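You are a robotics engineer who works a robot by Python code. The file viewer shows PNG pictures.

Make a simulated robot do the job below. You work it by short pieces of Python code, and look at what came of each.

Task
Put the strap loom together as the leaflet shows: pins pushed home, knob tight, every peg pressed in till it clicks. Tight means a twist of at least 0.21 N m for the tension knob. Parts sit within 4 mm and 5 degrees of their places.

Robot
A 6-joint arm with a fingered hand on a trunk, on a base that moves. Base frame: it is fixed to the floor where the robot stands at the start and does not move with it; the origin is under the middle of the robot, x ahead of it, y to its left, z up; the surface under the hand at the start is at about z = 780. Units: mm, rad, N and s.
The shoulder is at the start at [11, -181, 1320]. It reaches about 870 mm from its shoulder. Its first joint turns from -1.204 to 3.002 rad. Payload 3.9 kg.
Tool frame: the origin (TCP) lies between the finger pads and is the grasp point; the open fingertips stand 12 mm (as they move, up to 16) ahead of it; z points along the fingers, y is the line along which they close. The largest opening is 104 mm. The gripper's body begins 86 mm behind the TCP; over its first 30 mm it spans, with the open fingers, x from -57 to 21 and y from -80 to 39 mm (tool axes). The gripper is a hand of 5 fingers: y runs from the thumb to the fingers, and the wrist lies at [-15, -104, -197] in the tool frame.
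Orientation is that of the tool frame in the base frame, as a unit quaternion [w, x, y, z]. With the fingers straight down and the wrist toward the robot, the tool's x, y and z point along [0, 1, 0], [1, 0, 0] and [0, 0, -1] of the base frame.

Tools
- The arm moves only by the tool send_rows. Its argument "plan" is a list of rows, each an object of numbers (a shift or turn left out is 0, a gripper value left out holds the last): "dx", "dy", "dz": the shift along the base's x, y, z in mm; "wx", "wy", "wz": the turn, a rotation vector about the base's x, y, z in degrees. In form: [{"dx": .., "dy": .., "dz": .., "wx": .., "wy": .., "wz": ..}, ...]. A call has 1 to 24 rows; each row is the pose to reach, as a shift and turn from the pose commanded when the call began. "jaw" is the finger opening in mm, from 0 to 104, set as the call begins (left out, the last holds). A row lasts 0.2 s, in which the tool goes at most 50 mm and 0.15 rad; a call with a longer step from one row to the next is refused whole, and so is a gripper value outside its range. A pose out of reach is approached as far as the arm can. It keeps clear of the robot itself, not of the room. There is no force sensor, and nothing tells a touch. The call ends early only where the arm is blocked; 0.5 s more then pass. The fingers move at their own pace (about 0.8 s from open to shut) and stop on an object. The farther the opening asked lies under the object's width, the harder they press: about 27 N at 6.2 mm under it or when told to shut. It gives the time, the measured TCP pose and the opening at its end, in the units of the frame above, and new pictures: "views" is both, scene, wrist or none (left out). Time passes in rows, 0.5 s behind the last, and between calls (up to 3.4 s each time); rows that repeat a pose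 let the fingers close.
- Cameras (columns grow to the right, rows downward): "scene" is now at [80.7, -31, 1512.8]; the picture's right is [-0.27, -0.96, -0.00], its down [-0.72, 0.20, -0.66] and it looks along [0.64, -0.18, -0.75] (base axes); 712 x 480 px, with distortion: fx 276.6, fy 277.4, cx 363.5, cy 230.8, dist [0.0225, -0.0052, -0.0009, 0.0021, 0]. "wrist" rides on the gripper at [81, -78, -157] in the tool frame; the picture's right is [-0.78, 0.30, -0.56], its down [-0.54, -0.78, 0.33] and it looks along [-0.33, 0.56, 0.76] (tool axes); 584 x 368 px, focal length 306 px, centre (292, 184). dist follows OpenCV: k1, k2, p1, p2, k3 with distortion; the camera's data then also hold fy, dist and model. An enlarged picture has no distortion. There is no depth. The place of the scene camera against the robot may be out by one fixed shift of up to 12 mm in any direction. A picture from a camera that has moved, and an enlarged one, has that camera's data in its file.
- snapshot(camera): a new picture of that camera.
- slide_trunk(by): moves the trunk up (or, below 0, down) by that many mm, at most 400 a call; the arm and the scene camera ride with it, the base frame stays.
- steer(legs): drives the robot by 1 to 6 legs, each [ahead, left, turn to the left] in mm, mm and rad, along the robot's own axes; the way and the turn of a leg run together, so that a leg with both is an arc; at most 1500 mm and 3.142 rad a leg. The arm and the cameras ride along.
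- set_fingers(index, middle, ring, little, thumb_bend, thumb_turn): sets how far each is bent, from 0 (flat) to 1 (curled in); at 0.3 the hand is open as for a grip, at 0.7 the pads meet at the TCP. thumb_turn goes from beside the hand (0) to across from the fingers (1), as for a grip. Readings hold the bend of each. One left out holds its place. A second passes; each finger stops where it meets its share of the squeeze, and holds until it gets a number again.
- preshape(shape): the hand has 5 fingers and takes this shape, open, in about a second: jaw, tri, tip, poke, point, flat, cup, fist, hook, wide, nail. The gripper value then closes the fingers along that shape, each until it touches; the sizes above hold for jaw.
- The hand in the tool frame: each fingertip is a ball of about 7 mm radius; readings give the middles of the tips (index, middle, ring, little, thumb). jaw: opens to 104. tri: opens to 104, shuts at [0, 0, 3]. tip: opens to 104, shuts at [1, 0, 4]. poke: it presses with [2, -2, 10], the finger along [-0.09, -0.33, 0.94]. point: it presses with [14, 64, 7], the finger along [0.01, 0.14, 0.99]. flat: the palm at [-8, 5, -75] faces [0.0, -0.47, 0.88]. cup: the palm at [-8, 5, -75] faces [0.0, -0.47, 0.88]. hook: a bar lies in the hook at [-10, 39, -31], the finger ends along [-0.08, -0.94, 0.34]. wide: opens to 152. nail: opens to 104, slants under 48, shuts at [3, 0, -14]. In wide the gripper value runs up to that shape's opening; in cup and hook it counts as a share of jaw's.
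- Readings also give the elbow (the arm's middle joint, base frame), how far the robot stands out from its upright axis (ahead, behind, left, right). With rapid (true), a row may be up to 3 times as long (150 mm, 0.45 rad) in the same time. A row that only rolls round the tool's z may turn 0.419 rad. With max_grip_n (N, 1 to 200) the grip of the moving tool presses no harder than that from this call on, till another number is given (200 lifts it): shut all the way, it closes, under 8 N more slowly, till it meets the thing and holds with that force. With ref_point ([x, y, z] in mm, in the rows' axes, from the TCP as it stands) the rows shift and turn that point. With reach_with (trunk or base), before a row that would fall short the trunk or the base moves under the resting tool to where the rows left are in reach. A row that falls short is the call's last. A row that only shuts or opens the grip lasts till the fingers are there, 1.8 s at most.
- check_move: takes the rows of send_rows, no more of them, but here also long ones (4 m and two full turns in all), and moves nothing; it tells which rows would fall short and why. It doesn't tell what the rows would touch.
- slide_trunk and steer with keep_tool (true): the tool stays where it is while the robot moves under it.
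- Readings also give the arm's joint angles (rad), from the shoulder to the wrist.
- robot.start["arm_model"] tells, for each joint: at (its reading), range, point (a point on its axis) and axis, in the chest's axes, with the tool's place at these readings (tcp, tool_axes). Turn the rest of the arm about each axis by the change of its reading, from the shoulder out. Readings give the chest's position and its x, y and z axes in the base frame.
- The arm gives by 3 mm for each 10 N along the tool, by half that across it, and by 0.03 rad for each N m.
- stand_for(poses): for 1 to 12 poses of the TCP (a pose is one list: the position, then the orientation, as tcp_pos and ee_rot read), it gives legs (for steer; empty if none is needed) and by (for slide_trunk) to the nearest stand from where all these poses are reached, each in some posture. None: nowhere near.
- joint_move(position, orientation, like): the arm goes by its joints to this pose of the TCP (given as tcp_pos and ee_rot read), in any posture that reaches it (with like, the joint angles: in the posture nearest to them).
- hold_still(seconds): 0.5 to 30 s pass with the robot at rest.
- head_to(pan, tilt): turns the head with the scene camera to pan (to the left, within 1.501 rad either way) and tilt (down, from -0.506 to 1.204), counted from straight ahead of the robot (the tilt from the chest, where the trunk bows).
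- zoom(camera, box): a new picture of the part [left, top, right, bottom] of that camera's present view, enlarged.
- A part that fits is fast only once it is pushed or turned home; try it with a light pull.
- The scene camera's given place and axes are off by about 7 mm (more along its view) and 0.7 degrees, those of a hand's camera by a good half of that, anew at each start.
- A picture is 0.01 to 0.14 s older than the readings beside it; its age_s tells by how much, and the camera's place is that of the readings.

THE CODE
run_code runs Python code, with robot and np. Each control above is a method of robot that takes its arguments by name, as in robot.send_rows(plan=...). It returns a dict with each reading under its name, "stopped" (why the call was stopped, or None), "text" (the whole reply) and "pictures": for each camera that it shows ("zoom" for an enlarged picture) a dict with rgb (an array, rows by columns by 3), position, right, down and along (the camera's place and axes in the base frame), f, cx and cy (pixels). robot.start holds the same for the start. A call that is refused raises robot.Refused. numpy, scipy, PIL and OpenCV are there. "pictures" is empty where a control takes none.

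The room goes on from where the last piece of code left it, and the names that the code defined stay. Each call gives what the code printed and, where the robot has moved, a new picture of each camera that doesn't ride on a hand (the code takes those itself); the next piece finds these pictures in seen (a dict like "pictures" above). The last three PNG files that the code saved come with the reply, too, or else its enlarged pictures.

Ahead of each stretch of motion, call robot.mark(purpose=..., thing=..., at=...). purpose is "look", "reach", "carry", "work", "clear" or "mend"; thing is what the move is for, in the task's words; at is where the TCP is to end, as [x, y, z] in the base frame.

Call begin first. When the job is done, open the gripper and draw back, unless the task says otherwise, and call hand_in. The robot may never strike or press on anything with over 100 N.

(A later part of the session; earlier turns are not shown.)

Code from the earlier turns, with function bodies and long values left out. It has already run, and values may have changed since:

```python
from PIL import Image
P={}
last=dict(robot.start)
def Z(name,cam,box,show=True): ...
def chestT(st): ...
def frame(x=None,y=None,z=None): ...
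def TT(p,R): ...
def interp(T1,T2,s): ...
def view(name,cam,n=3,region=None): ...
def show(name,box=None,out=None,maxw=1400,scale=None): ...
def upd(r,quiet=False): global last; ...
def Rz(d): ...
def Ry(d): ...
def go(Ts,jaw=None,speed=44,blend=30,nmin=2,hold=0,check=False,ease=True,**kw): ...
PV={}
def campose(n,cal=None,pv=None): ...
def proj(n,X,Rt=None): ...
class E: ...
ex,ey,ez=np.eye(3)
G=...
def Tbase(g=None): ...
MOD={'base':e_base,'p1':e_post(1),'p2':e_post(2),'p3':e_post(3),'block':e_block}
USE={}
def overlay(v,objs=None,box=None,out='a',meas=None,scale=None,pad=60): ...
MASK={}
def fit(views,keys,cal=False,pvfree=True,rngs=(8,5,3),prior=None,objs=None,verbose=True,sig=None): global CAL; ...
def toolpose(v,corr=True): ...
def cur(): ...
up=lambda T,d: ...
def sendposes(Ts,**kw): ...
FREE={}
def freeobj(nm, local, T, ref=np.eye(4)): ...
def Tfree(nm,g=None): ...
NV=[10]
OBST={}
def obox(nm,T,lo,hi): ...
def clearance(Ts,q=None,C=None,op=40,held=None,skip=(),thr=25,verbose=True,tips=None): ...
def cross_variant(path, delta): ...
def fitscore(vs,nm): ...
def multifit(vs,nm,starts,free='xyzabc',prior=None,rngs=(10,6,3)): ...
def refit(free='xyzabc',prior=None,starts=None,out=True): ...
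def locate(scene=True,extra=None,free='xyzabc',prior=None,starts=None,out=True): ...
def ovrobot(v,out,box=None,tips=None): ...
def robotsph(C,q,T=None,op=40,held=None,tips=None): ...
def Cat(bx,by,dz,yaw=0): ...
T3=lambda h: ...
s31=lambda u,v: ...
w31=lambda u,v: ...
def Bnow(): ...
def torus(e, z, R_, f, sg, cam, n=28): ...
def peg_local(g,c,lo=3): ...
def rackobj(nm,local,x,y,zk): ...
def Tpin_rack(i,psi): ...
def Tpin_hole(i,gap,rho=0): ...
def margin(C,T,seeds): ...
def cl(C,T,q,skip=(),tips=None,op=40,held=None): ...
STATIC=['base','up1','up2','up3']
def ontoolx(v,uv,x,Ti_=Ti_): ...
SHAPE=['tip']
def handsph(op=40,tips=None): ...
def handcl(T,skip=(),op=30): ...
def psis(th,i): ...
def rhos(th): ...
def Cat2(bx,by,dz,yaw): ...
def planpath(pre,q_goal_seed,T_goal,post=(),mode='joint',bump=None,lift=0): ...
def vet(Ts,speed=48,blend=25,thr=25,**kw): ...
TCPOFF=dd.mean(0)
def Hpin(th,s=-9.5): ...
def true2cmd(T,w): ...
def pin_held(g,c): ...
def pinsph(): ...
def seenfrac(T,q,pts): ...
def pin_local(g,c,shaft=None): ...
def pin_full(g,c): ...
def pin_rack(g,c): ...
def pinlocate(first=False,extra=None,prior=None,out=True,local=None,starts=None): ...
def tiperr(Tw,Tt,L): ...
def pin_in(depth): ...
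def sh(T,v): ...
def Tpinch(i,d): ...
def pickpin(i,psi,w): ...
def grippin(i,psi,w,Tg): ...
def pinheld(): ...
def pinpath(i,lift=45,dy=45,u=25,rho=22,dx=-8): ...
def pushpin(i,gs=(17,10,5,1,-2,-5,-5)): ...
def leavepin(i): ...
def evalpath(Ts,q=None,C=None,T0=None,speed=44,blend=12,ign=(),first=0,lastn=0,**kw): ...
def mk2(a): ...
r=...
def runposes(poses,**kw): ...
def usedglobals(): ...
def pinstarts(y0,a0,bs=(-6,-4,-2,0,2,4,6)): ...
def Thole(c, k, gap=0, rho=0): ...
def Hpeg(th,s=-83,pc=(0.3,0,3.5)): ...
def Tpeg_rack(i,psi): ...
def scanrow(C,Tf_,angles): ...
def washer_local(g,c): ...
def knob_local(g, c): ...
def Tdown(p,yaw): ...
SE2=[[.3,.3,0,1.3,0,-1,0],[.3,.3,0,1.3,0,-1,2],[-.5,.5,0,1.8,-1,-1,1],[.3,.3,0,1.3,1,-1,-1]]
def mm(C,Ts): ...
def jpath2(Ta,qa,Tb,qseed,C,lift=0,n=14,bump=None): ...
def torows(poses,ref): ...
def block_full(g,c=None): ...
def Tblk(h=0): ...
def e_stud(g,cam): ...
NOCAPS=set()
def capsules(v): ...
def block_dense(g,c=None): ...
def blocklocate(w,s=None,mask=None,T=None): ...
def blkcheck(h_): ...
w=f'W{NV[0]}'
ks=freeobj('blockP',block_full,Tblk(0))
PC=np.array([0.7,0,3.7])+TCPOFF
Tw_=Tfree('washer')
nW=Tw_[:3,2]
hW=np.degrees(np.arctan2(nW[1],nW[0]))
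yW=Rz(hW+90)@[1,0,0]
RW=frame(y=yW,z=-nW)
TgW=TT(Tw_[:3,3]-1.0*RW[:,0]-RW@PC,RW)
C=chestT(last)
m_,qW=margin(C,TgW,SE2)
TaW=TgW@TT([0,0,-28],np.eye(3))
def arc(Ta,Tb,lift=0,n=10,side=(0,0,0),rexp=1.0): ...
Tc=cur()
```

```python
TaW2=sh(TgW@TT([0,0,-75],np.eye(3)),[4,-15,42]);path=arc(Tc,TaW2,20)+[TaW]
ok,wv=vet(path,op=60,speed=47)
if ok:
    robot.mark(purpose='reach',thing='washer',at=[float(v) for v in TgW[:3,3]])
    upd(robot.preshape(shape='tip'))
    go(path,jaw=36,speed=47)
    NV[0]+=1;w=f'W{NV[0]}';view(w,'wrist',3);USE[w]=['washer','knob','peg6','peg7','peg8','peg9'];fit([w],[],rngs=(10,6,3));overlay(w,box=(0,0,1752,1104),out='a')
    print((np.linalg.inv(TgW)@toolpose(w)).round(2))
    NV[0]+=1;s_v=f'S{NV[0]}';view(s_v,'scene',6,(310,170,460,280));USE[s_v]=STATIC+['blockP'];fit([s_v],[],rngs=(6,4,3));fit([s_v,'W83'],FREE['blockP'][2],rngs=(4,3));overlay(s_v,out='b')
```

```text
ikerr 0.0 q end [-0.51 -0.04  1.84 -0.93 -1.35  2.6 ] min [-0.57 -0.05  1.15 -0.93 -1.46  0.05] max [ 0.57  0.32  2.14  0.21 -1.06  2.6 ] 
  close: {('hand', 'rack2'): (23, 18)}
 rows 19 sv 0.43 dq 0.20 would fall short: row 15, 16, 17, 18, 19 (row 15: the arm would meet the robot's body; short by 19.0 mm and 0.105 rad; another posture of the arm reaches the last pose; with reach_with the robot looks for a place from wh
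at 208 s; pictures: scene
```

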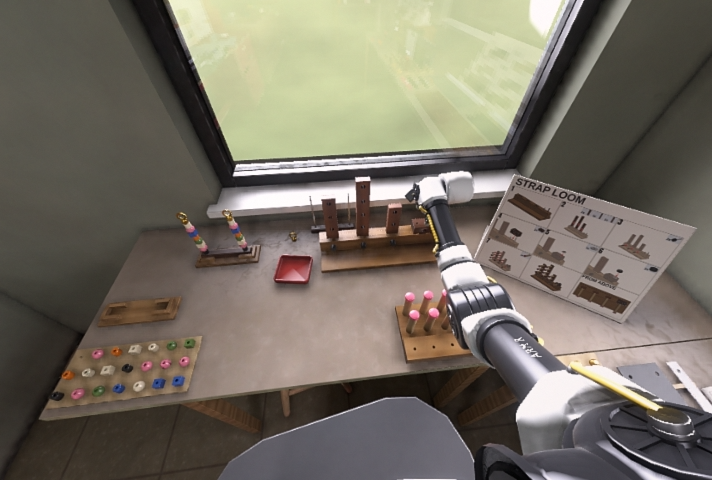

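```python
for beta in(0,8,14,20,28):
    R_=RW@Ry(-beta);Tg_=TT(Tw_[:3,3]-1.0*RW[:,0]-R_@PC,R_);Ta_=Tg_@TT([0,0,-28],np.eye(3));Ta2=sh(Tg_@TT([0,0,-75],np.eye(3)),[-beta*0.6,-15,42-beta*0.4])
    path=arc(Tc,Ta2,20)+[Ta_,Tg_];print(beta,R_[:,2].round(2),Ta2[:3,3].round(0));vet(path,op=36,speed=47,skip=('rack2',))
```

```text
0 [ 0.53 -0.28 -0.8 ] [ 394. -478.  921.]
ikerr 0.0 q end [-0.45 -0.    1.73 -0.91 -1.33  2.64] min [-0.59 -0.06  1.15 -0.93 -1.45  0.05] max [ 0.57  0.32  2.14  0.21 -1.06  2.64] 
  close: {('hand', 'washer'): (12, 18), ('hand', 'knob'): (21, 18)}
 rows 19 sv 0.43 dq 0.20 would fall short: row 14, 15, 16, 17, 18, 19 (row 14: the arm would meet the robot's body; short by 7.0 mm and 0.035 rad; another posture of the arm reaches the last pose; with reach_with the robot looks for a place from
8 [ 0.42 -0.22 -0.88] [ 397. -483.  924.]
ikerr 0.0 q end [-0.41  0.02  1.77 -0.78 -1.45  2.48] min [-0.52 -0.    1.15 -0.8  -1.63  0.05] max [ 0.58  0.31  2.17  0.2  -1.06  2.48] 
  close: {('hand', 'washer'): (12, 18), ('hand', 'knob'): (21, 18)}
 rows 19 sv 0.41 dq 0.20 would fall short: row 16, 17, 18, 19 (row 16: the arm would meet the robot's body; short by 12.0 mm and 0.052 rad; another posture of the arm reaches the last pose; with reach_with the robot looks for a place from which 
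14 [ 0.34 -0.18 -0.92] [ 400. -486.  925.]
ikerr 0.0 q end [-0.36  0.05  1.79 -0.69 -1.55  2.38] min [-0.46  0.04  1.15 -0.7  -1.76  0.05] max [ 0.58  0.3   2.18  0.2  -1.06  2.38] 
  close: {('hand', 'washer'): (12, 18), ('hand', 'knob'): (20, 18)}
 rows 19 sv 0.39 dq 0.19 every row is in reach
20 [ 0.25 -0.13 -0.96] [ 403. -490.  926.]
ikerr 0.0 q end [-0.32  0.08  1.79 -0.6  -1.65  2.29] min [-0.4   0.07  1.14 -0.62 -1.89  0.05] max [ 0.58  0.3   2.17  0.2  -1.07  2.29] 
  close: {('hand', 'washer'): (12, 18), ('hand', 'knob'): (19, 18)}
 rows 19 sv 0.36 dq 0.19 every row is in reach
28 [ 0.13 -0.07 -0.99] [ 408. -495.  925.]
ikerr 12.6 q end [-0.26  0.12  1.77 -0.49 -1.78  2.19] min [-0.32  0.12  1.14 -0.53 -2.01  0.05] max [ 0.58  0.3   2.13  0.2  -1.07  2.19] 
  close: {('hand', 'knob'): (18, 18), ('hand', 'washer'): (12, 18)}
 rows 19 sv 0.34 dq 0.18 would fall short: row 15, 16 (row 15: joint 5 at its end (1 is at the shoulder); short by 9.0 mm and 0.052 rad; another posture of the arm reaches the last pose; with reach_with the robot looks for a place from which the
at 208 s; pictures: scene
```

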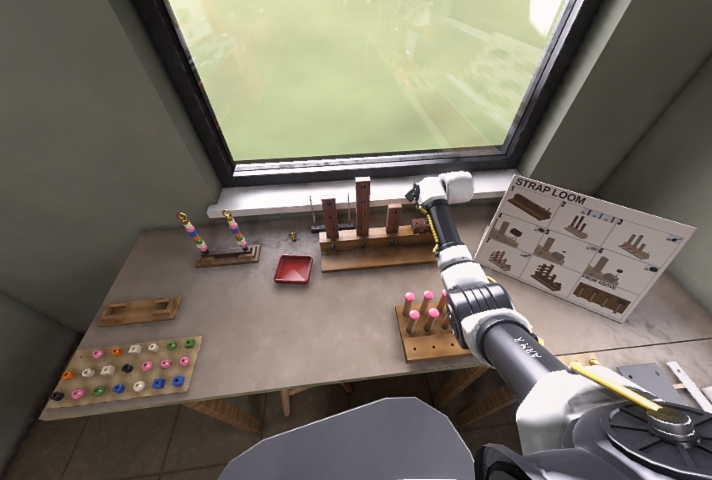

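```python
beta=17;R_=RW@Ry(-beta);TgW=TT(Tw_[:3,3]-1.0*RW[:,0]-R_@PC,R_);TaW=TgW@TT([0,0,-24],np.eye(3));Ta2=sh(TgW@TT([0,0,-75],np.eye(3)),[-beta*0.6,-15,42-beta*0.4])
path=arc(Tc,Ta2,20)+[TaW]
ok,wv=vet(path,op=50,speed=47)
if ok and min([v[0] for v in wv.values()]+[99])>12:
    robot.mark(purpose='reach',thing='washer',at=[float(v) for v in TgW[:3,3]])
    upd(robot.preshape(shape='tip'))
    go(path,jaw=36,speed=47)
    NV[0]+=1;w=f'W{NV[0]}';view(w,'wrist',3);USE[w]=['washer','knob','peg6','peg7','peg8','peg9'];fit([w],[],rngs=(10,6,3));overlay(w,box=(0,0,1752,1104),out='a')
    print((np.linalg.inv(TgW)@toolpose(w)).round(2))
    NV[0]+=1;s_v=f'S{NV[0]}';view(s_v,'scene',6,(310,170,460,280));USE[s_v]=STATIC+['blockP'];fit([s_v],[],rngs=(6,4,3));fit([s_v,'W83'],FREE['blockP'][2],rngs=(4,3));overlay(s_v,out='b')
```

```text
ikerr 0.0 q end [-0.37  0.05  1.88 -0.66 -1.65  2.29] min [-0.42  0.05  1.14 -0.66 -1.85  0.05] max [ 0.58  0.3   2.19  0.2  -1.06  2.29] 
  close: {('hand', 'rack2'): (23, 18)}
 rows 19 sv 0.37 dq 0.19 every row is in reach
t 209.2 tcp [815.7, -452.3, 928.8] rot [0.016, 0.71, 0.704, -0.001] open 96.9 q [0.625, 0.286, 0.0, 1.086, 0.218, -1.058, -0.017] stopped None
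t 214.3 tcp [426.7, -481.3, 843.0] rot [0.037, 0.957, -0.234, 0.166] open 36.1 q [-0.36, 0.045, 0.0, 1.885, -0.66, -1.658, 2.279] stopped None
  off target [-0.29 -0.83  0.14] [0.49 0.05 0.17]

  W84 351 med 0.57 in 0.69 [ 1.762 -0.642 -0.101 -0.108 -0.209  0.032]
a box (0, 0, 1752, 1104) scale 0.799
[[  1.     0.    -0.     2.28]
 [ -0.     1.    -0.01   0.63]
 [  0.     0.01   1.   -23.17]
 [  0.     0.     0.     1.  ]]

  S85 682 med 0.29 in 0.86 [-0.032  0.04  -0.056 -0.048 -0.     0.007]
blockP_x=-0.39(0.16) blockP_y=-0.75(0.21) blockP_z=0.18(0.32) blockP_a=-0.39(0.25) blockP_b=-0.18(0.21) blockP_c=-0.46(0.16)
  S85 683 med 0.30 in 0.86 [-0.002  0.045 -0.066 -0.04   0.001 -0.002]
  W83 301 med 0.55 in 0.74 [ 0.013  1.039 -0.203  0.124 -0.133  0.061]
b box (0, 0, 842, 655) scale 1.527
at 214 s; pictures: scene, a.png, b.png
```

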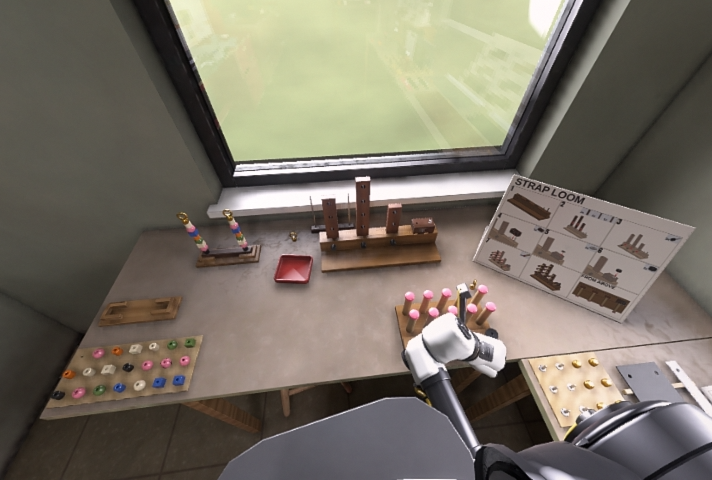

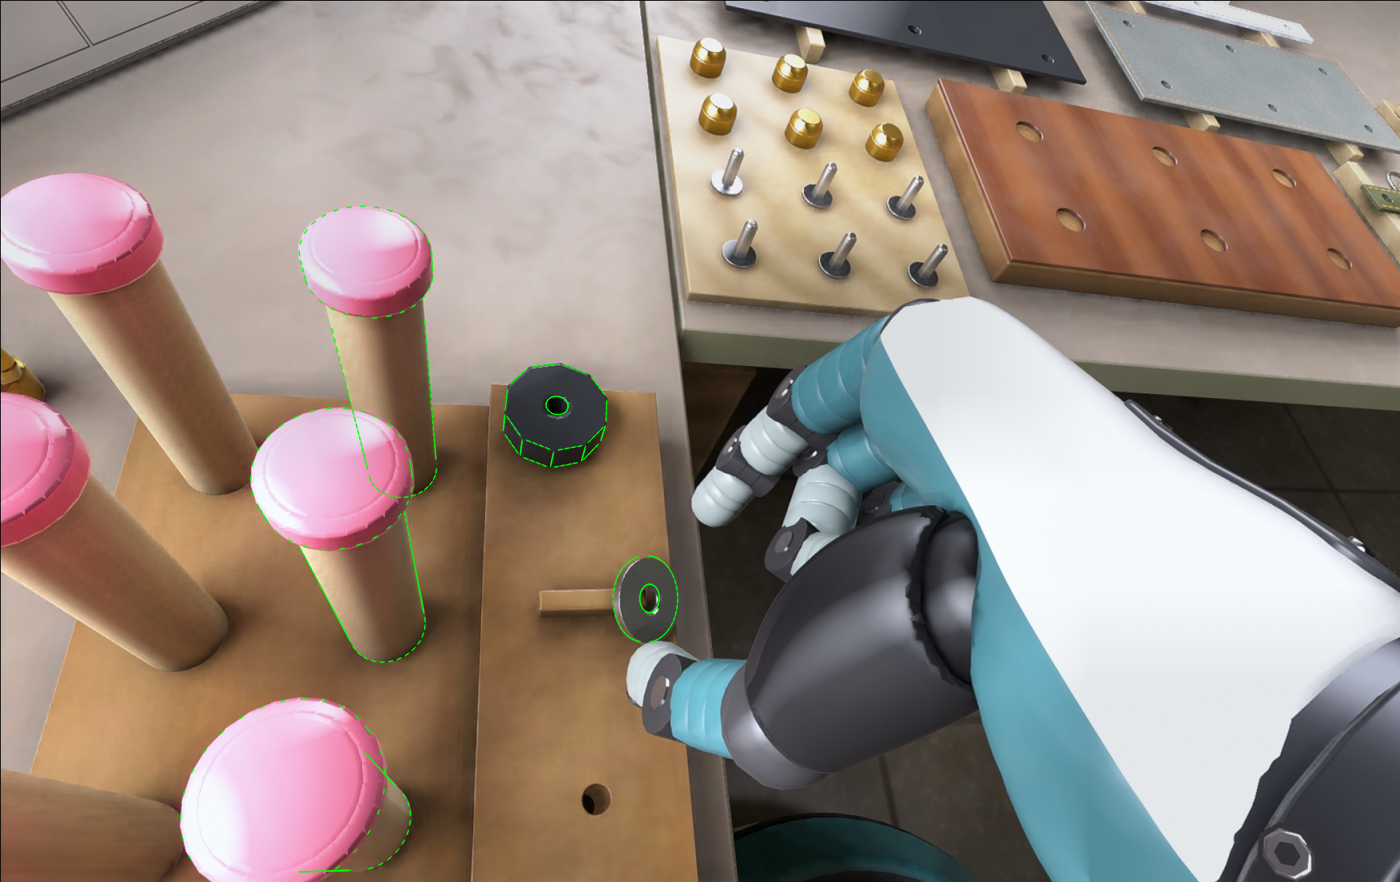

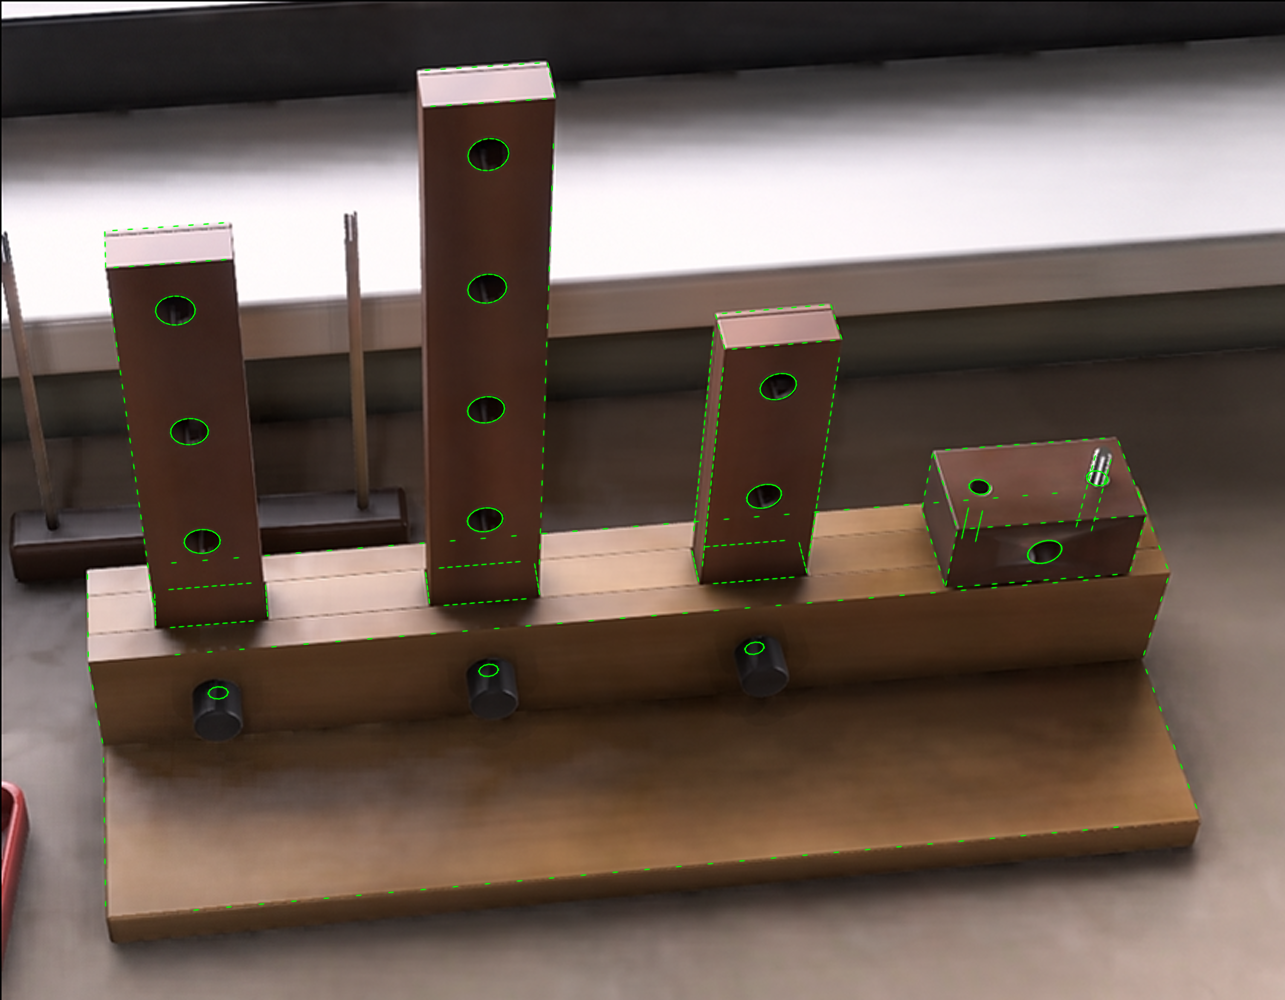

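```python
def washer_local(g,c):
    e=E();torus(e,g['wt']/2,g['wr'],0.4,1,c,56);torus(e,-g['wt']/2,g['wr'],0.4,-1,c,56);return e
def washer_m(g,cam):
    T=Tfree('washer',g);return washer_local(g,T[:3,:3].T@(cam-T[:3,3])).out(T)
MOD['washer']=washer_m
view(w+'z','wrist',6,(222,205,325,280));PV[w+'z']=PV[w].copy();USE[w+'z']=['washer']
USE[w]=['knob','peg6','peg7','peg8','peg9','peg3','peg4'];fit([w],[],rngs=(6,4,3));PV[w+'z']=PV[w].copy()
fit(['wash1','wash2','wash3','SR1',w+'z'],FREE['washer'][2][:5]+['wr','wt'],rngs=(6,4,3),pvfree=False);Tw_=Tfree('washer');print(Tw_.round(3));overlay(w+'z',out='a')
nW=Tw_[:3,2];hW=np.degrees(np.arctan2(nW[1],nW[0]));yW=Rz(hW+90)@[1,0,0];RW=frame(y=yW,z=-nW);R_=RW@Ry(-beta);TgW=TT(Tw_[:3,3]+1.0*RW[:,0]-R_@PC,R_);print(RW[:,0],(TgW@np.r_[PC,1]).round(2))
go(true2cmd(TgW@TT([0,0,-1.5],np.eye(3)),w),speed=10)
def wview(use):
    NV[0]+=1;w=f'W{NV[0]}';view(w,'wrist',3);USE[w]=list(use);fit([w],[],rngs=(8,5,3));return w
w=wview(['washer','knob','peg6','peg7','peg8','peg9','peg3','peg4']);print((np.linalg.inv(TgW)@toolpose(w)).round(2),last['fingertips']);Z('b','wrist',(220,190,365,282))
```

```text
W84 442 med 0.51 in 0.75 [ 1.779 -0.683 -0.168 -0.102 -0.225  0.008]
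washer_x=-0.04(0.04) washer_y=-0.14(0.06) washer_z=0.16(0.04) washer_a=-12.28(0.42) washer_b=-6.17(0.30) wr=11.89(0.07) wt=3.14(0.21)
  wash1 53 med 0.39 in 0.77 [ 0.328  0.183 -0.143  0.079 -0.108  0.035]
  wash2 37 med 0.25 in 0.92 [ 0.801 -0.589 -0.182  0.051 -0.156  0.044]
  wash3 28 med 0.46 in 0.79 [-0.295 -0.657 -0.275  0.026 -0.097  0.012]
  SR1 79 med 0.53 in 0.84 [ 0.2   -0.485 -0.025 -0.035 -0.019  0.009]
  W84z 44 med 0.58 in 0.77 [ 1.779 -0.683 -0.168 -0.102 -0.225  0.008]
[[   0.837    0.158   -0.524  435.888]
 [  -0.032    0.97     0.24  -484.834]
 [   0.546   -0.184    0.817  817.422]
 [   0.       0.       0.       1.   ]]
a box (141, 104, 427, 439) scale 2.985
[ 0.743 -0.34   0.576] [ 436.63 -485.17  818.      1.  ]
t 215.6 tcp [433.3, -484.1, 822.9] rot [0.035, 0.964, -0.212, 0.155] open 36.1 q [-0.344, 0.058, 0.0, 1.812, -0.646, -1.602, 2.267] stopped None
  off target [ 1.32 -0.37 -0.42] [-0.03 -0.08 -0.18]

  W86 462 med 0.57 in 0.75 [ 1.514 -0.516  0.469 -0.063 -0.13   0.086]
[[ 1.   -0.    0.    0.98]
 [ 0.    1.    0.   -0.11]
 [-0.   -0.    1.   -1.5 ]
 [ 0.    0.    0.    1.  ]] [[-0.2, 25.1, 4.8], [-8.8, -4.1, -46.4], [-24.4, -7.3, -54.1], [-37.2, -7.8, -62.5], [-0.3, -26.0, 3.0]]
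at 216 s; pictures: scene, a.png, b.png
```

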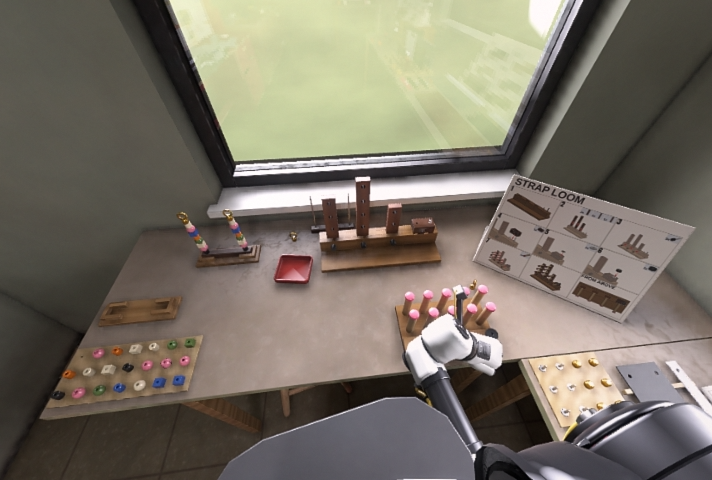

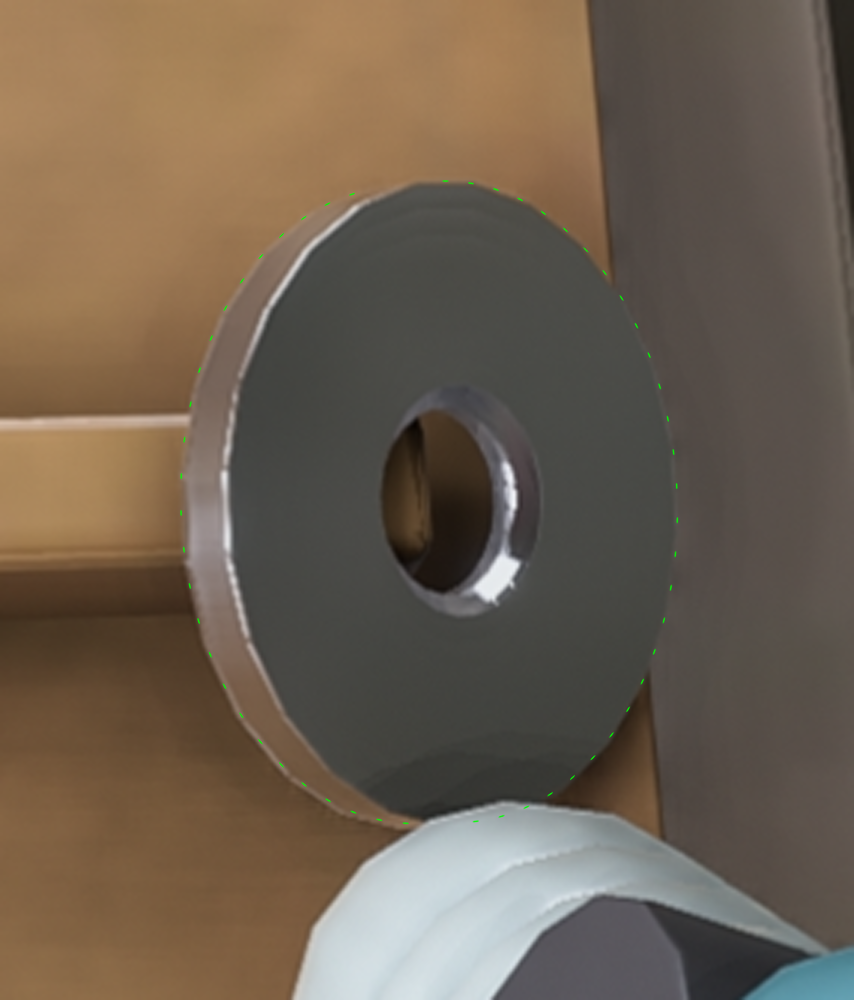

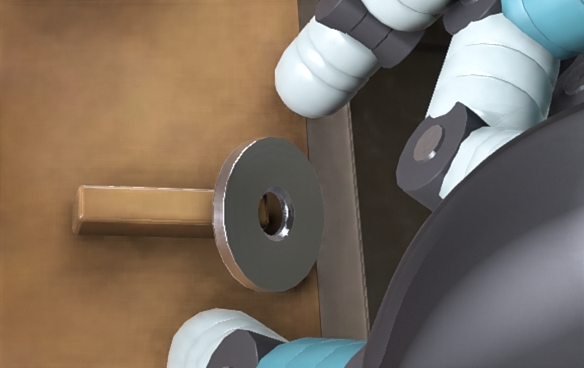

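```python
Tt=true2cmd(TgW,w);sendposes([Tt,Tt,Tt,Tt,Tt,Tt],jaw=0.,max_grip_n=7);print(last['fingertips'])
w=wview(['knob','peg6','peg7','peg8','peg9','peg3','peg4']);print((np.linalg.inv(TgW)@toolpose(w)).round(2));Z('a','wrist',(235,205,335,275))
```

```text
t 217.2 tcp [433.6, -483.1, 822.3] rot [0.034, 0.964, -0.212, 0.155] open 20.8 q [-0.344, 0.059, 0.0, 1.81, -0.644, -1.599, 2.269] stopped None
  off target [ 2.29 -0.61  3.  ] [ 0.01 -0.22 -0.15]
[[1.3, 14.7, 3.7], [-8.7, -3.5, -50.7], [-24.9, -6.8, -58.2], [-35.1, -8.4, -64.9], [0.6, -16.9, 1.7]]

  W87 417 med 0.47 in 0.76 [ 0.069 -0.078 -1.673  0.034 -0.039  0.01 ]
[[ 1.   -0.    0.    0.8 ]
 [ 0.    1.   -0.   -0.3 ]
 [-0.    0.    1.   -0.63]
 [ 0.    0.    0.    1.  ]]
at 217 s; pictures: scene, a.png
```

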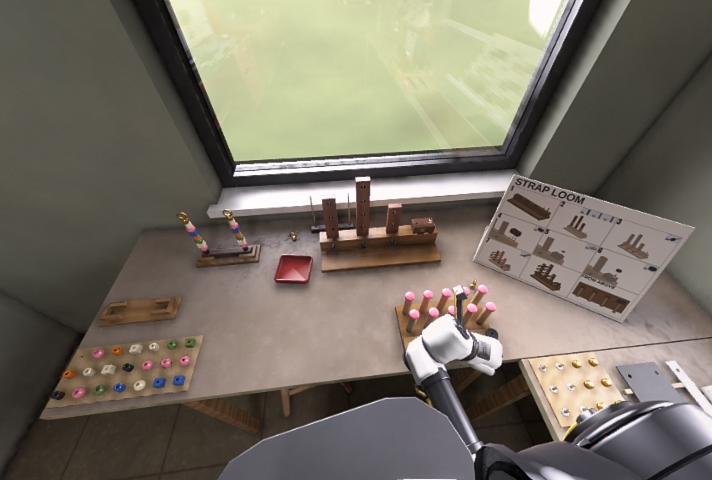

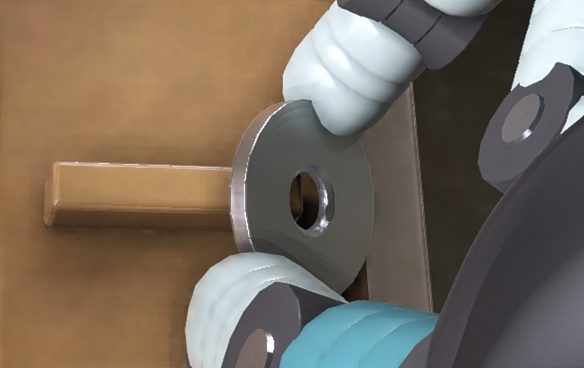

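```python
def washerlocate(w,T,starts=None,prior=None,box=(232,200,330,275)):
    wz=w+'z';view(wz,'wrist',6,box);PV[wz]=PV[w].copy();nm='f'+wz;ks=freeobj(nm,washer_pinched,T);USE[wz]=[nm];NOCAPS.add(wz)
    Tt=toolpose(w);ft=np.array(last['fingertips']);R,t=campose(wz);MASK[wz]=[]
    for c in(ft[0],ft[4]):
        p=(Tt@np.r_[c+TCPOFF,1])[:3];uv=proj(wz,p);r=P[wz]['f']*8.2/np.linalg.norm(p-t);a=np.linspace(0,2*np.pi,20);MASK[wz].append((uv+r*np.c_[np.cos(a),np.sin(a)]).tolist())
    p=(Tt@np.r_[ft[4]+[0,-8,-14],1])[:3];uv=proj(wz,p);r=P[wz]['f']*11.5/np.linalg.norm(p-t);MASK[wz].append((uv+r*np.c_[np.cos(a),np.sin(a)]).tolist())
    b_=multifit([wz],nm,starts or [(0,0,0,a_,bb,0) for a_ in(0,-5,5) for bb in(0,-6,6)],'xyzab',prior or dict(x=3,y=3,z=1.5,a=8,b=10),rngs=(14,9,5,4))
    Tw=Tfree(nm);print('score %.0f'%b_[0],np.round(b_[1],2))
    Hi_=np.linalg.inv(Tw);print('tips in washer frame',[(Hi_@Tt@np.r_[c+TCPOFF,1])[:3].round(1).tolist() for c in(ft[0],ft[4])])
    return Tw,wz
def washer_pinched(g,c):
    e=E();torus(e,g['wt']/2,g['wr'],0.4,1,c,72);torus(e,-g['wt']/2,g['wr'],0.4,-1,c,72);e.circ([0,0,g['wt']/2],ex,ey,g['wi'],ez,28);return e
G['wt']=3.0;G['wr']=11.92;G['wi']=4.3
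Tw,wz=washerlocate(w,Tfree('washer'));overlay(wz,out='a');print(Tw.round(3))
im=np.array(Image.open('a.png'));
```

```text
score 32 [ 0.11  0.32 -0.16  1.53 -1.25  0.  ]
tips in washer frame [[-2.3, -14.7, 0.8], [7.8, 15.2, 1.9]]
a box (186, 84, 472, 436) scale 2.841
[[   0.825    0.143   -0.546  436.113]
 [  -0.027    0.976    0.215 -484.564]
 [   0.564   -0.162    0.81   817.296]
 [   0.       0.       0.       1.   ]]
at 217 s; pictures: a.png
```

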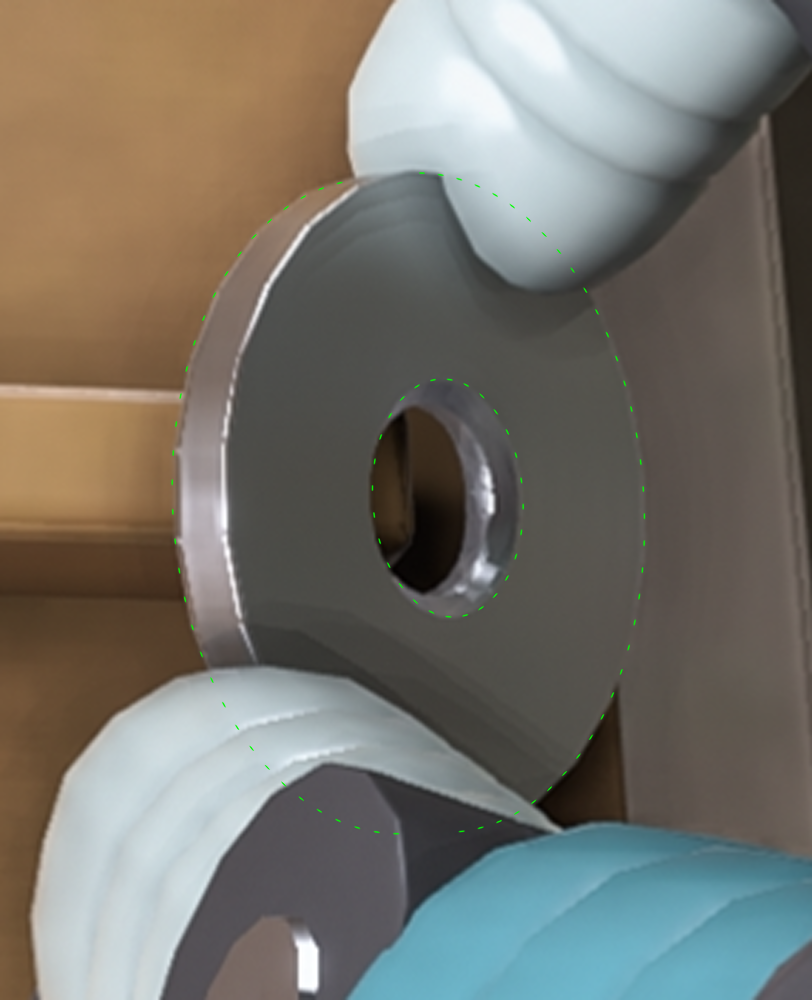

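```python
HW0=np.linalg.inv(toolpose(w))@Tw;print(HW0.round(3))
robot.mark(purpose='carry',thing='washer',at=[826.,-488.,890.])
Tc=cur();dirn=np.array([-0.2,0.1,0.97])
sendposes([sh(Tc,3*dirn),sh(Tc,7*dirn)])
w=wview(['knob','peg6','peg7','peg8','peg9','peg3','peg4'])
Tw,wz=washerlocate(w,toolpose(w)@HW0,starts=[(x_,0,0,0,bb,0) for x_ in(0,-2) for bb in(0,-6,6)]);overlay(wz,out='a')
dr=(np.linalg.inv(HW0)@np.linalg.inv(toolpose(w))@Tw)[:3,3];print('drift',dr.round(2),last['opening'])
if np.hypot(dr[0],dr[1])>2.0: sendposes([sh(Tc,3*dirn),Tc]);print('set back')
```

```text
[[ 0.899 -0.317 -0.302 -1.32 ]
 [-0.322 -0.946  0.032 -0.114]
 [-0.296  0.068 -0.953  4.21 ]
 [ 0.     0.     0.     1.   ]]
t 218.2 tcp [432.4, -482.3, 828.8] rot [0.034, 0.964, -0.213, 0.154] open 21.0 q [-0.347, 0.056, 0.0, 1.834, -0.649, -1.616, 2.253] stopped None
  off target [-0.22  0.75 -2.46] [-0.14  0.18  0.02]

  W88 430 med 0.47 in 0.77 [ 0.28  -0.657  0.402  0.003 -0.044 -0.02 ]
score 25 [-0.91 -0.11 -0.21 -0.12 -0.46  0.  ]
tips in washer frame [[-3.2, -15.8, 1.0], [9.1, 16.7, 1.2]]
a box (191, 85, 475, 437) scale 2.841
drift [-0.91 -0.11 -0.21] 21.0
at 218 s; pictures: scene, a.png
```

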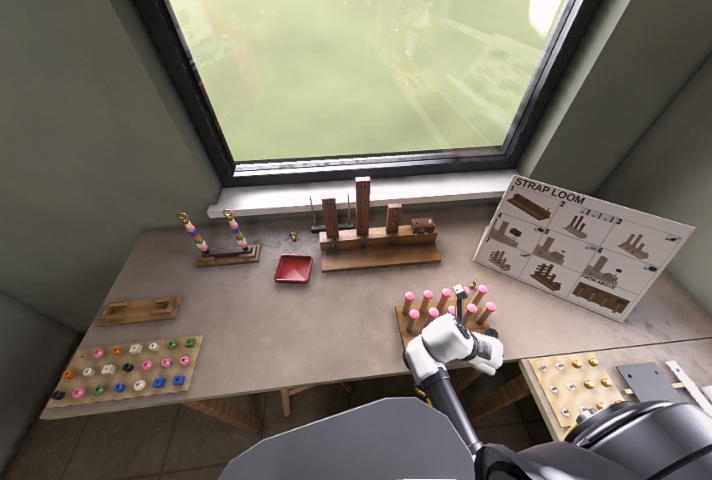

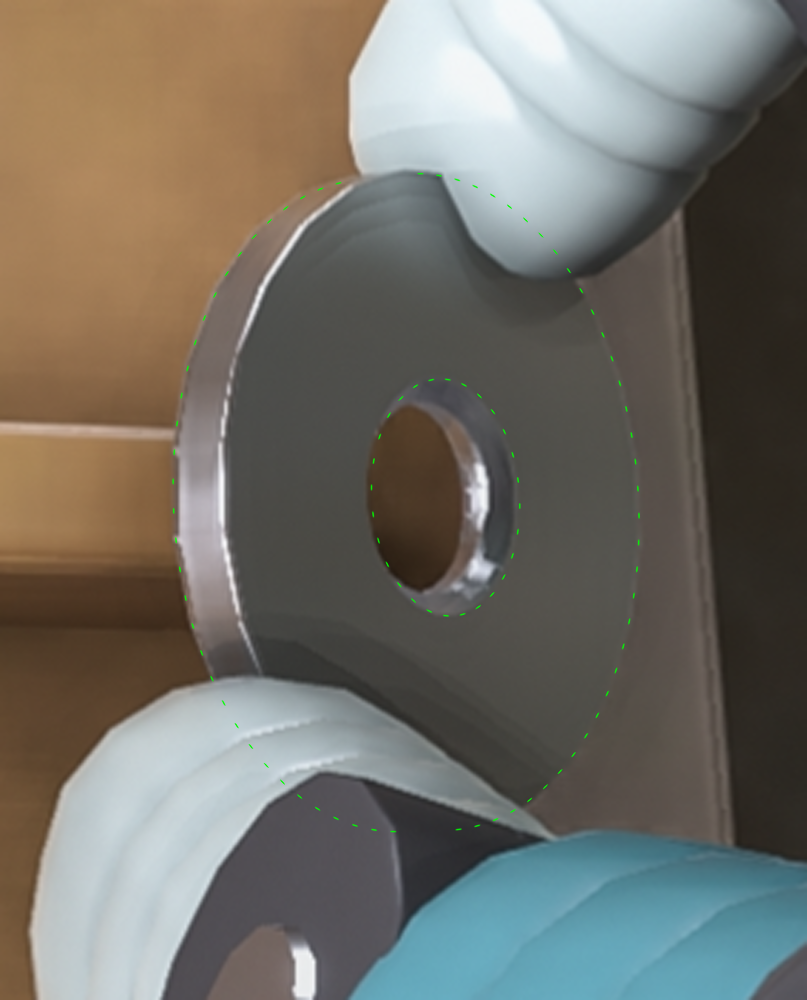

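```python
HW1=np.linalg.inv(toolpose(w))@Tw
r=robot.snapshot(camera='wrist');print(r['time'],r.get('opening'))
w=wview(['knob','peg6','peg7','peg8','peg9','peg3','peg4'])
Tw,wz=washerlocate(w,toolpose(w)@HW1,starts=[(x_,0,0,0,bb,0) for x_ in(0,-2) for bb in(0,-6,6)]);overlay(wz,out='a')
HW1=np.linalg.inv(toolpose(w))@Tw;print(HW1.round(3))
def Twash_tool(H,h,yaw):
    # tool pose that holds the washer level, h above the block's top; yaw: heading of the pinch line
    n=H[:3,2];y=np.array([0,1.,0]);y=y-n*(y@n);y/=np.linalg.norm(y);A=np.c_[np.cross(y,n),y,n]
    yw=Rz(yaw)@[1,0,0];Bm=np.c_[np.cross(yw,ez),yw,ez];R=Bm@A.T
    p=(Tbase()@[G['sx'],G['sy'],G['kH']+h,1])[:3];return TT(p-R@H[:3,3],R)
hw=np.array([[*HW1[:3,3],12.]]);Tc=cur();C=chestT(last)
for yaw in(-70,-50,-30,-10):
    Tpre=Twash_tool(HW1,24,yaw);T1=sh(Tc,[-8,-4,60]);T2=sh(Tc,[5,-8,108]);path=[T1]+arc(T2,up(Tpre,25),18)+[Tpre]
    path=[T1,T2]+path[1:];print(yaw,evalpath(path,op=22,held=hw,speed=45,blend=25,first=1,lastn=1))
```

```text
Traceback (most recent call last):
  File "code181", line 2, in <module>
    r=robot.snapshot(camera='wrist');print(r['time'],r.get('opening'))
                                           ~^^^^^^^^
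KeyError: 'time'
at 218 s; pictures: none, as the robot has not moved
```

```python
w=wview(['knob','peg6','peg7','peg8','peg9','peg3','peg4'])
Tw,wz=washerlocate(w,toolpose(w)@HW1,starts=[(x_,0,0,0,bb,0) for x_ in(0,-2) for bb in(0,-6,6)]);overlay(wz,out='a')
HW1=np.linalg.inv(toolpose(w))@Tw;print(HW1.round(3))
def Twash_tool(H,h,yaw):
    # tool pose that holds the washer level, h above the block's top; yaw: heading of the pinch line
    n=H[:3,2];y=np.array([0,1.,0]);y=y-n*(y@n);y/=np.linalg.norm(y);A=np.c_[np.cross(y,n),y,n]
    yw=Rz(yaw)@[1,0,0];Bm=np.c_[np.cross(yw,ez),yw,ez];R=Bm@A.T
    p=(Tbase()@[G['sx'],G['sy'],G['kH']+h,1])[:3];return TT(p-R@H[:3,3],R)
hw=np.array([[*HW1[:3,3],12.]]);Tc=cur();C=chestT(last)
for yaw in(-70,-50,-30,-10):
    Tpre=Twash_tool(HW1,24,yaw);T1=sh(Tc,[-8,-4,60]);T2=sh(Tc,[5,-8,108])
    path=[T1,T2]+arc(T2,up(Tpre,25),18)+[Tpre];print(yaw,evalpath(path,op=22,held=hw,speed=45,blend=25,first=1,lastn=1))
```

```text
W89 430 med 0.47 in 0.77 [ 0.284 -0.657  0.406  0.004 -0.04  -0.02 ]
score 26 [-0.4  -0.07 -0.37  0.12  0.1   0.  ]
tips in washer frame [[-2.8, -15.8, 1.4], [9.5, 16.7, 1.5]]
a box (191, 86, 475, 437) scale 2.849
[[ 0.897 -0.317 -0.307 -2.272]
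 [-0.322 -0.946  0.034  0.457]
 [-0.302  0.068 -0.951  5.137]
 [ 0.     0.     0.     1.   ]]
-70 {'n': 14, 'err': np.float64(122.7), 'sv': np.float64(0.01), 'dq': np.float64(0.44), 'cl': 7, 'who': (('held', 'stud'), (7, 11)), 'q1min': np.float64(0.08), 'qend': array([ 1.075,  0.12 ,  0.   ,  0.067, -0.742, -1.119,  1.429])}
-50 {'n': 14, 'err': np.float64(162.8), 'sv': np.float64(0.0), 'dq': np.float64(0.47), 'cl': 8, 'who': (('held', 'stud'), (8, 11)), 'q1min': np.float64(0.08), 'qend': array([ 1.157,  0.127,  0.   ,  0.035, -0.83 , -0.927,  1.244])}
-30 {'n': 17, 'err': np.float64(0.1), 'sv': np.float64(0.12), 'dq': np.float64(0.29), 'cl': 7, 'who': (('held', 'stud'), (7, 14)), 'q1min': np.float64(0.08), 'qend': array([ 0.922,  0.147,  0.   ,  0.332, -0.637, -0.874,  0.763])}
-10 {'n': 19, 'err': np.float64(0.0), 'sv': np.float64(0.3), 'dq': np.float64(0.18), 'cl': 8, 'who': (('held', 'stud'), (8, 16)), 'q1min': np.float64(0.08), 'qend': array([ 0.728,  0.193,  0.   ,  0.73 , -0.312, -0.853,  0.238])}
at 218 s; pictures: a.png
```

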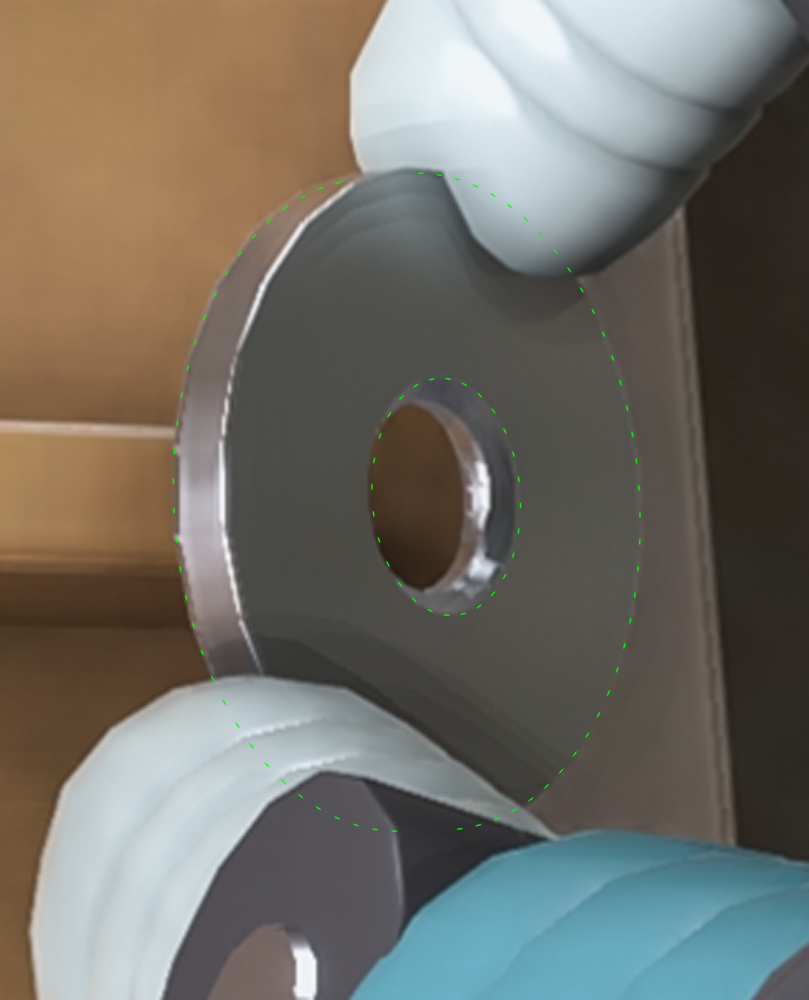

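```python
Tpre=Twash_tool(HW1,25.5,0);T1=sh(Tc,[-8,-6,55]);T2=sh(Tc,[8,-10,104]);T2[:3,:3]=Rz(8)@T2[:3,:3]
path=[T1,T2]+arc(T2,up(Tpre,22),18)+[Tpre]
ok,wv=vet(path,op=22,held=hw,speed=42)
if ok:
    robot.mark(purpose='carry',thing='washer',at=[float(v) for v in Twash_tool(HW1,9,0)[:3,3]])
    go(path,speed=42,blend=25)
    w=wview(STATIC+['blockP'])
    Tw,wz=washerlocate(w,toolpose(w)@HW1,starts=[(x_,y_,0,0,bb,0) for x_ in(0,-2) for y_ in(0,1,-1) for bb in(0,-6,6)]);overlay(wz,out='a')
    print((np.linalg.inv(Tbase())@Tw).round(3));show(w,out='b')
```

```text
ikerr 0.0 q end [ 0.68  0.23  0.84 -0.12 -0.85 -0.02] min [-0.37  0.08  0.84 -0.63 -1.8  -0.02] max [ 0.68  0.24  2.14 -0.11 -0.85  2.24] 
  close: {('hand', 'rack2'): (23, 0), ('hand', 'washer'): (18, 0), ('held', 'rack2'): (16, 0), ('held', 'washer'): (8, 0), ('held', 'stud'): (-6, 19), ('hand', 'stud'): (10, 19), ('hand', 'block'): (18, 19), ('held', 'block'): (13, 19)}
 rows 20 sv 0.36 dq 0.16 every row is in reach
t 223.4 tcp [825.2, -483.7, 905.9] rot [0.124, 0.698, 0.698, -0.099] open 19.5 q [0.651, 0.222, 0.0, 0.901, -0.133, -0.874, -0.019] stopped None
  off target [-2.1   0.76 -1.65] [-0.38  0.    0.35]

  W90 256 med 0.55 in 0.78 [ 1.031 -0.287 -0.28  -0.012 -0.13   0.008]
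score 44 [-0.64 -0.32 -1.06 -0.5   0.42  0.  ]
tips in washer frame [[-2.1, -15.5, 2.3], [9.9, 15.7, 2.5]]
a box (187, 85, 471, 435) scale 2.857
[[  -0.379   -0.925   -0.013   21.699]
 [   0.925   -0.379    0.01  -172.339]
 [  -0.014   -0.008    1.      54.491]
 [   0.       0.       0.       1.   ]]
at 223 s; pictures: scene, a.png, b.png
```

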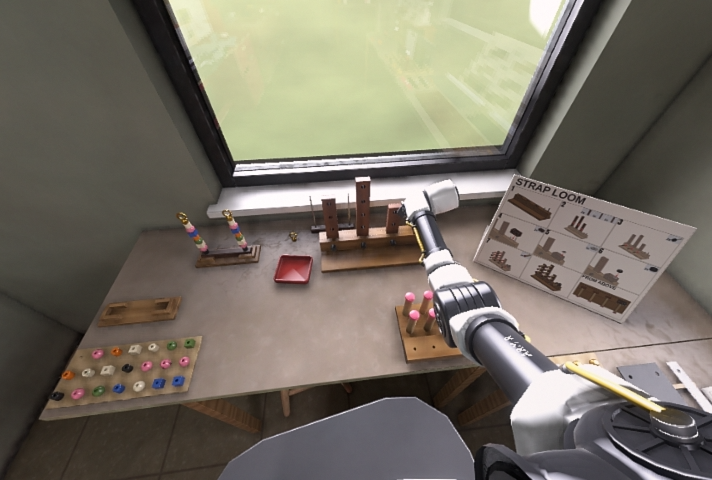

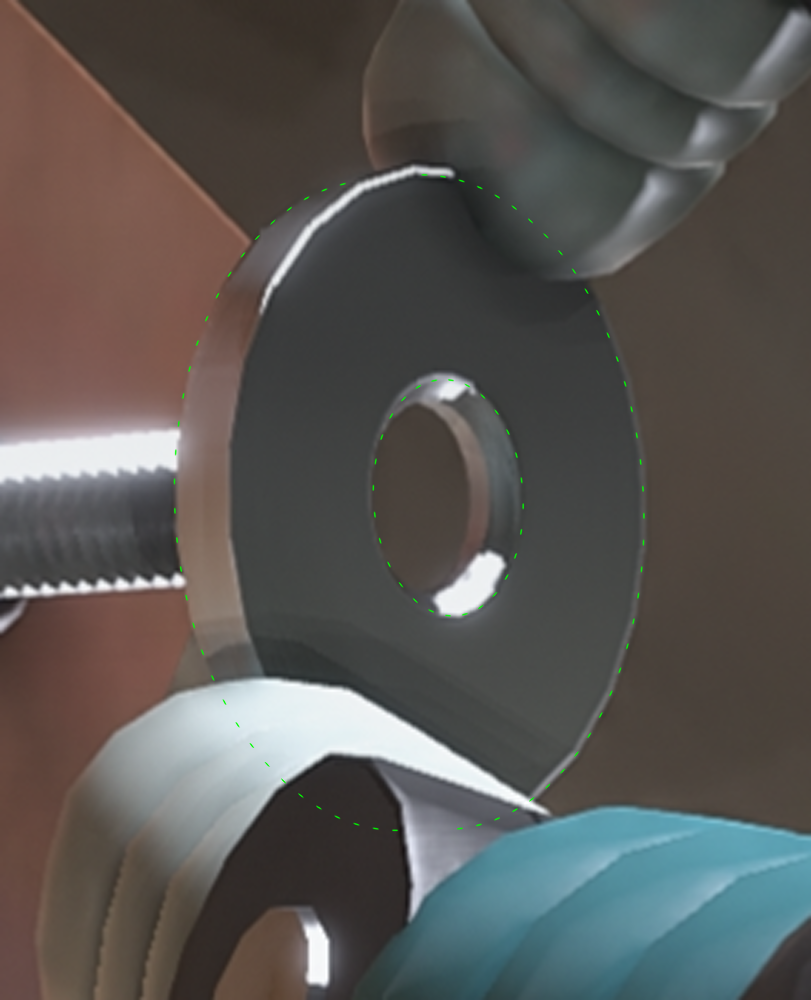

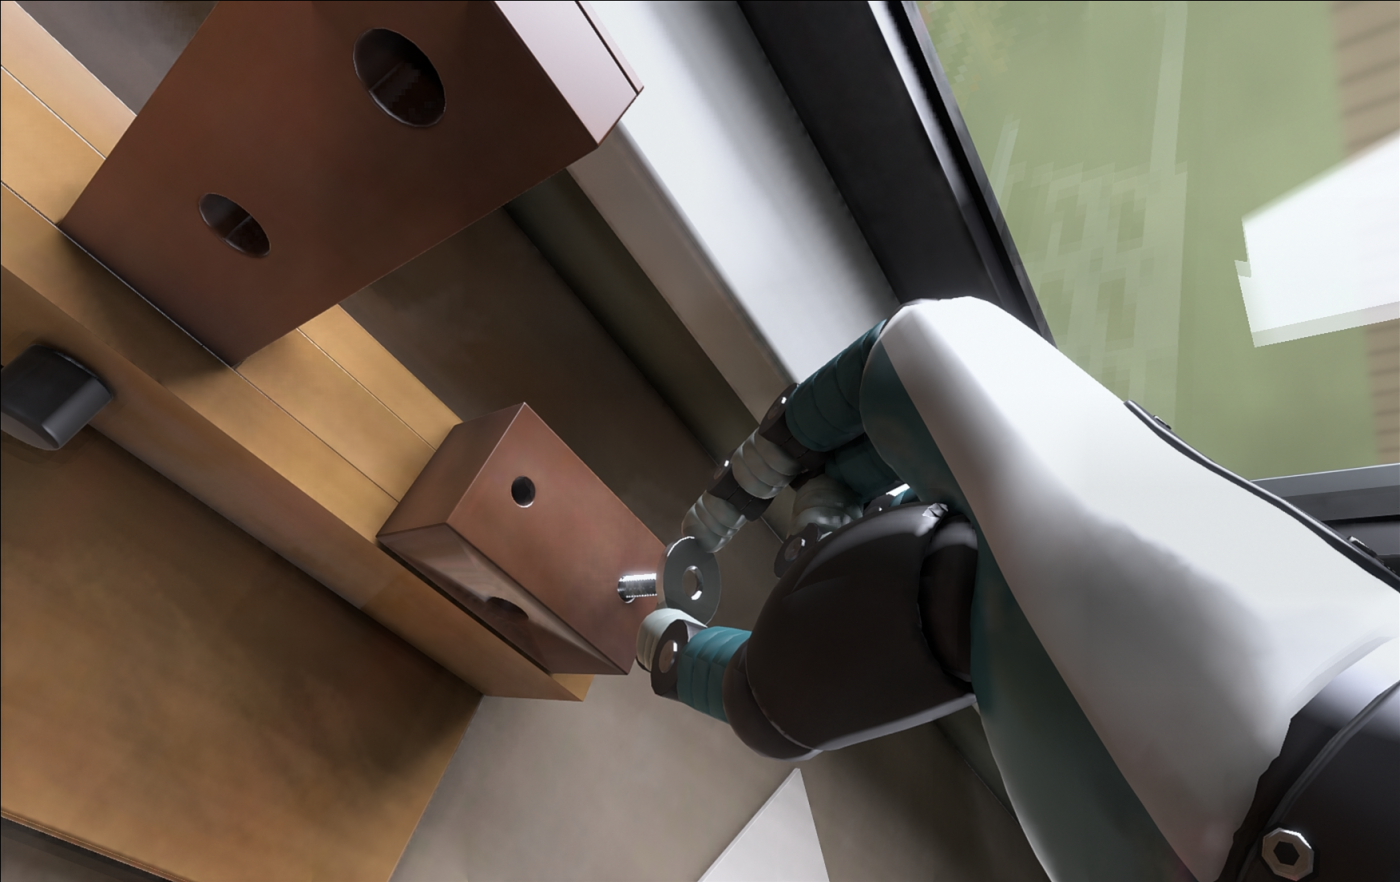

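```python
Tw,wz=washerlocate(w,toolpose(w)@HW0,prior=dict(x=.25,y=.25,z=.15,a=5,b=5));overlay(wz,out='a')
print((np.linalg.inv(Tbase())@Tw).round(3));HW2=np.linalg.inv(toolpose(w))@Tw;print(HW2.round(3))
NV[0]+=1;s_v=f'S{NV[0]}';view(s_v,'scene',6,(340,180,458,260));USE[s_v]=STATIC;fit([s_v],[],rngs=(6,4,3));overlay(s_v,['f'+wz,'blockP'],out='b')
```

```text
score 39 [-0.04 -0.05 -0.01 -0.62 -1.02  0.  ]
tips in washer frame [[-4.0, -15.9, 0.7], [8.0, 15.3, 0.7]]
a box (187, 84, 471, 436) scale 2.841
[[  -0.379   -0.925   -0.007   20.553]
 [   0.925   -0.379   -0.008 -170.718]
 [   0.005   -0.01     1.      56.105]
 [   0.       0.       0.       1.   ]]
[[ 0.894 -0.313 -0.321 -1.336]
 [-0.322 -0.946  0.028 -0.053]
 [-0.313  0.078 -0.947  4.225]
 [ 0.     0.     0.     1.   ]]

  S91 272 med 0.28 in 0.91 [-0.205  0.127  0.144 -0.035  0.002 -0.003]
b box (363, 147, 629, 384) scale 4.000
at 223 s; pictures: a.png, b.png
```

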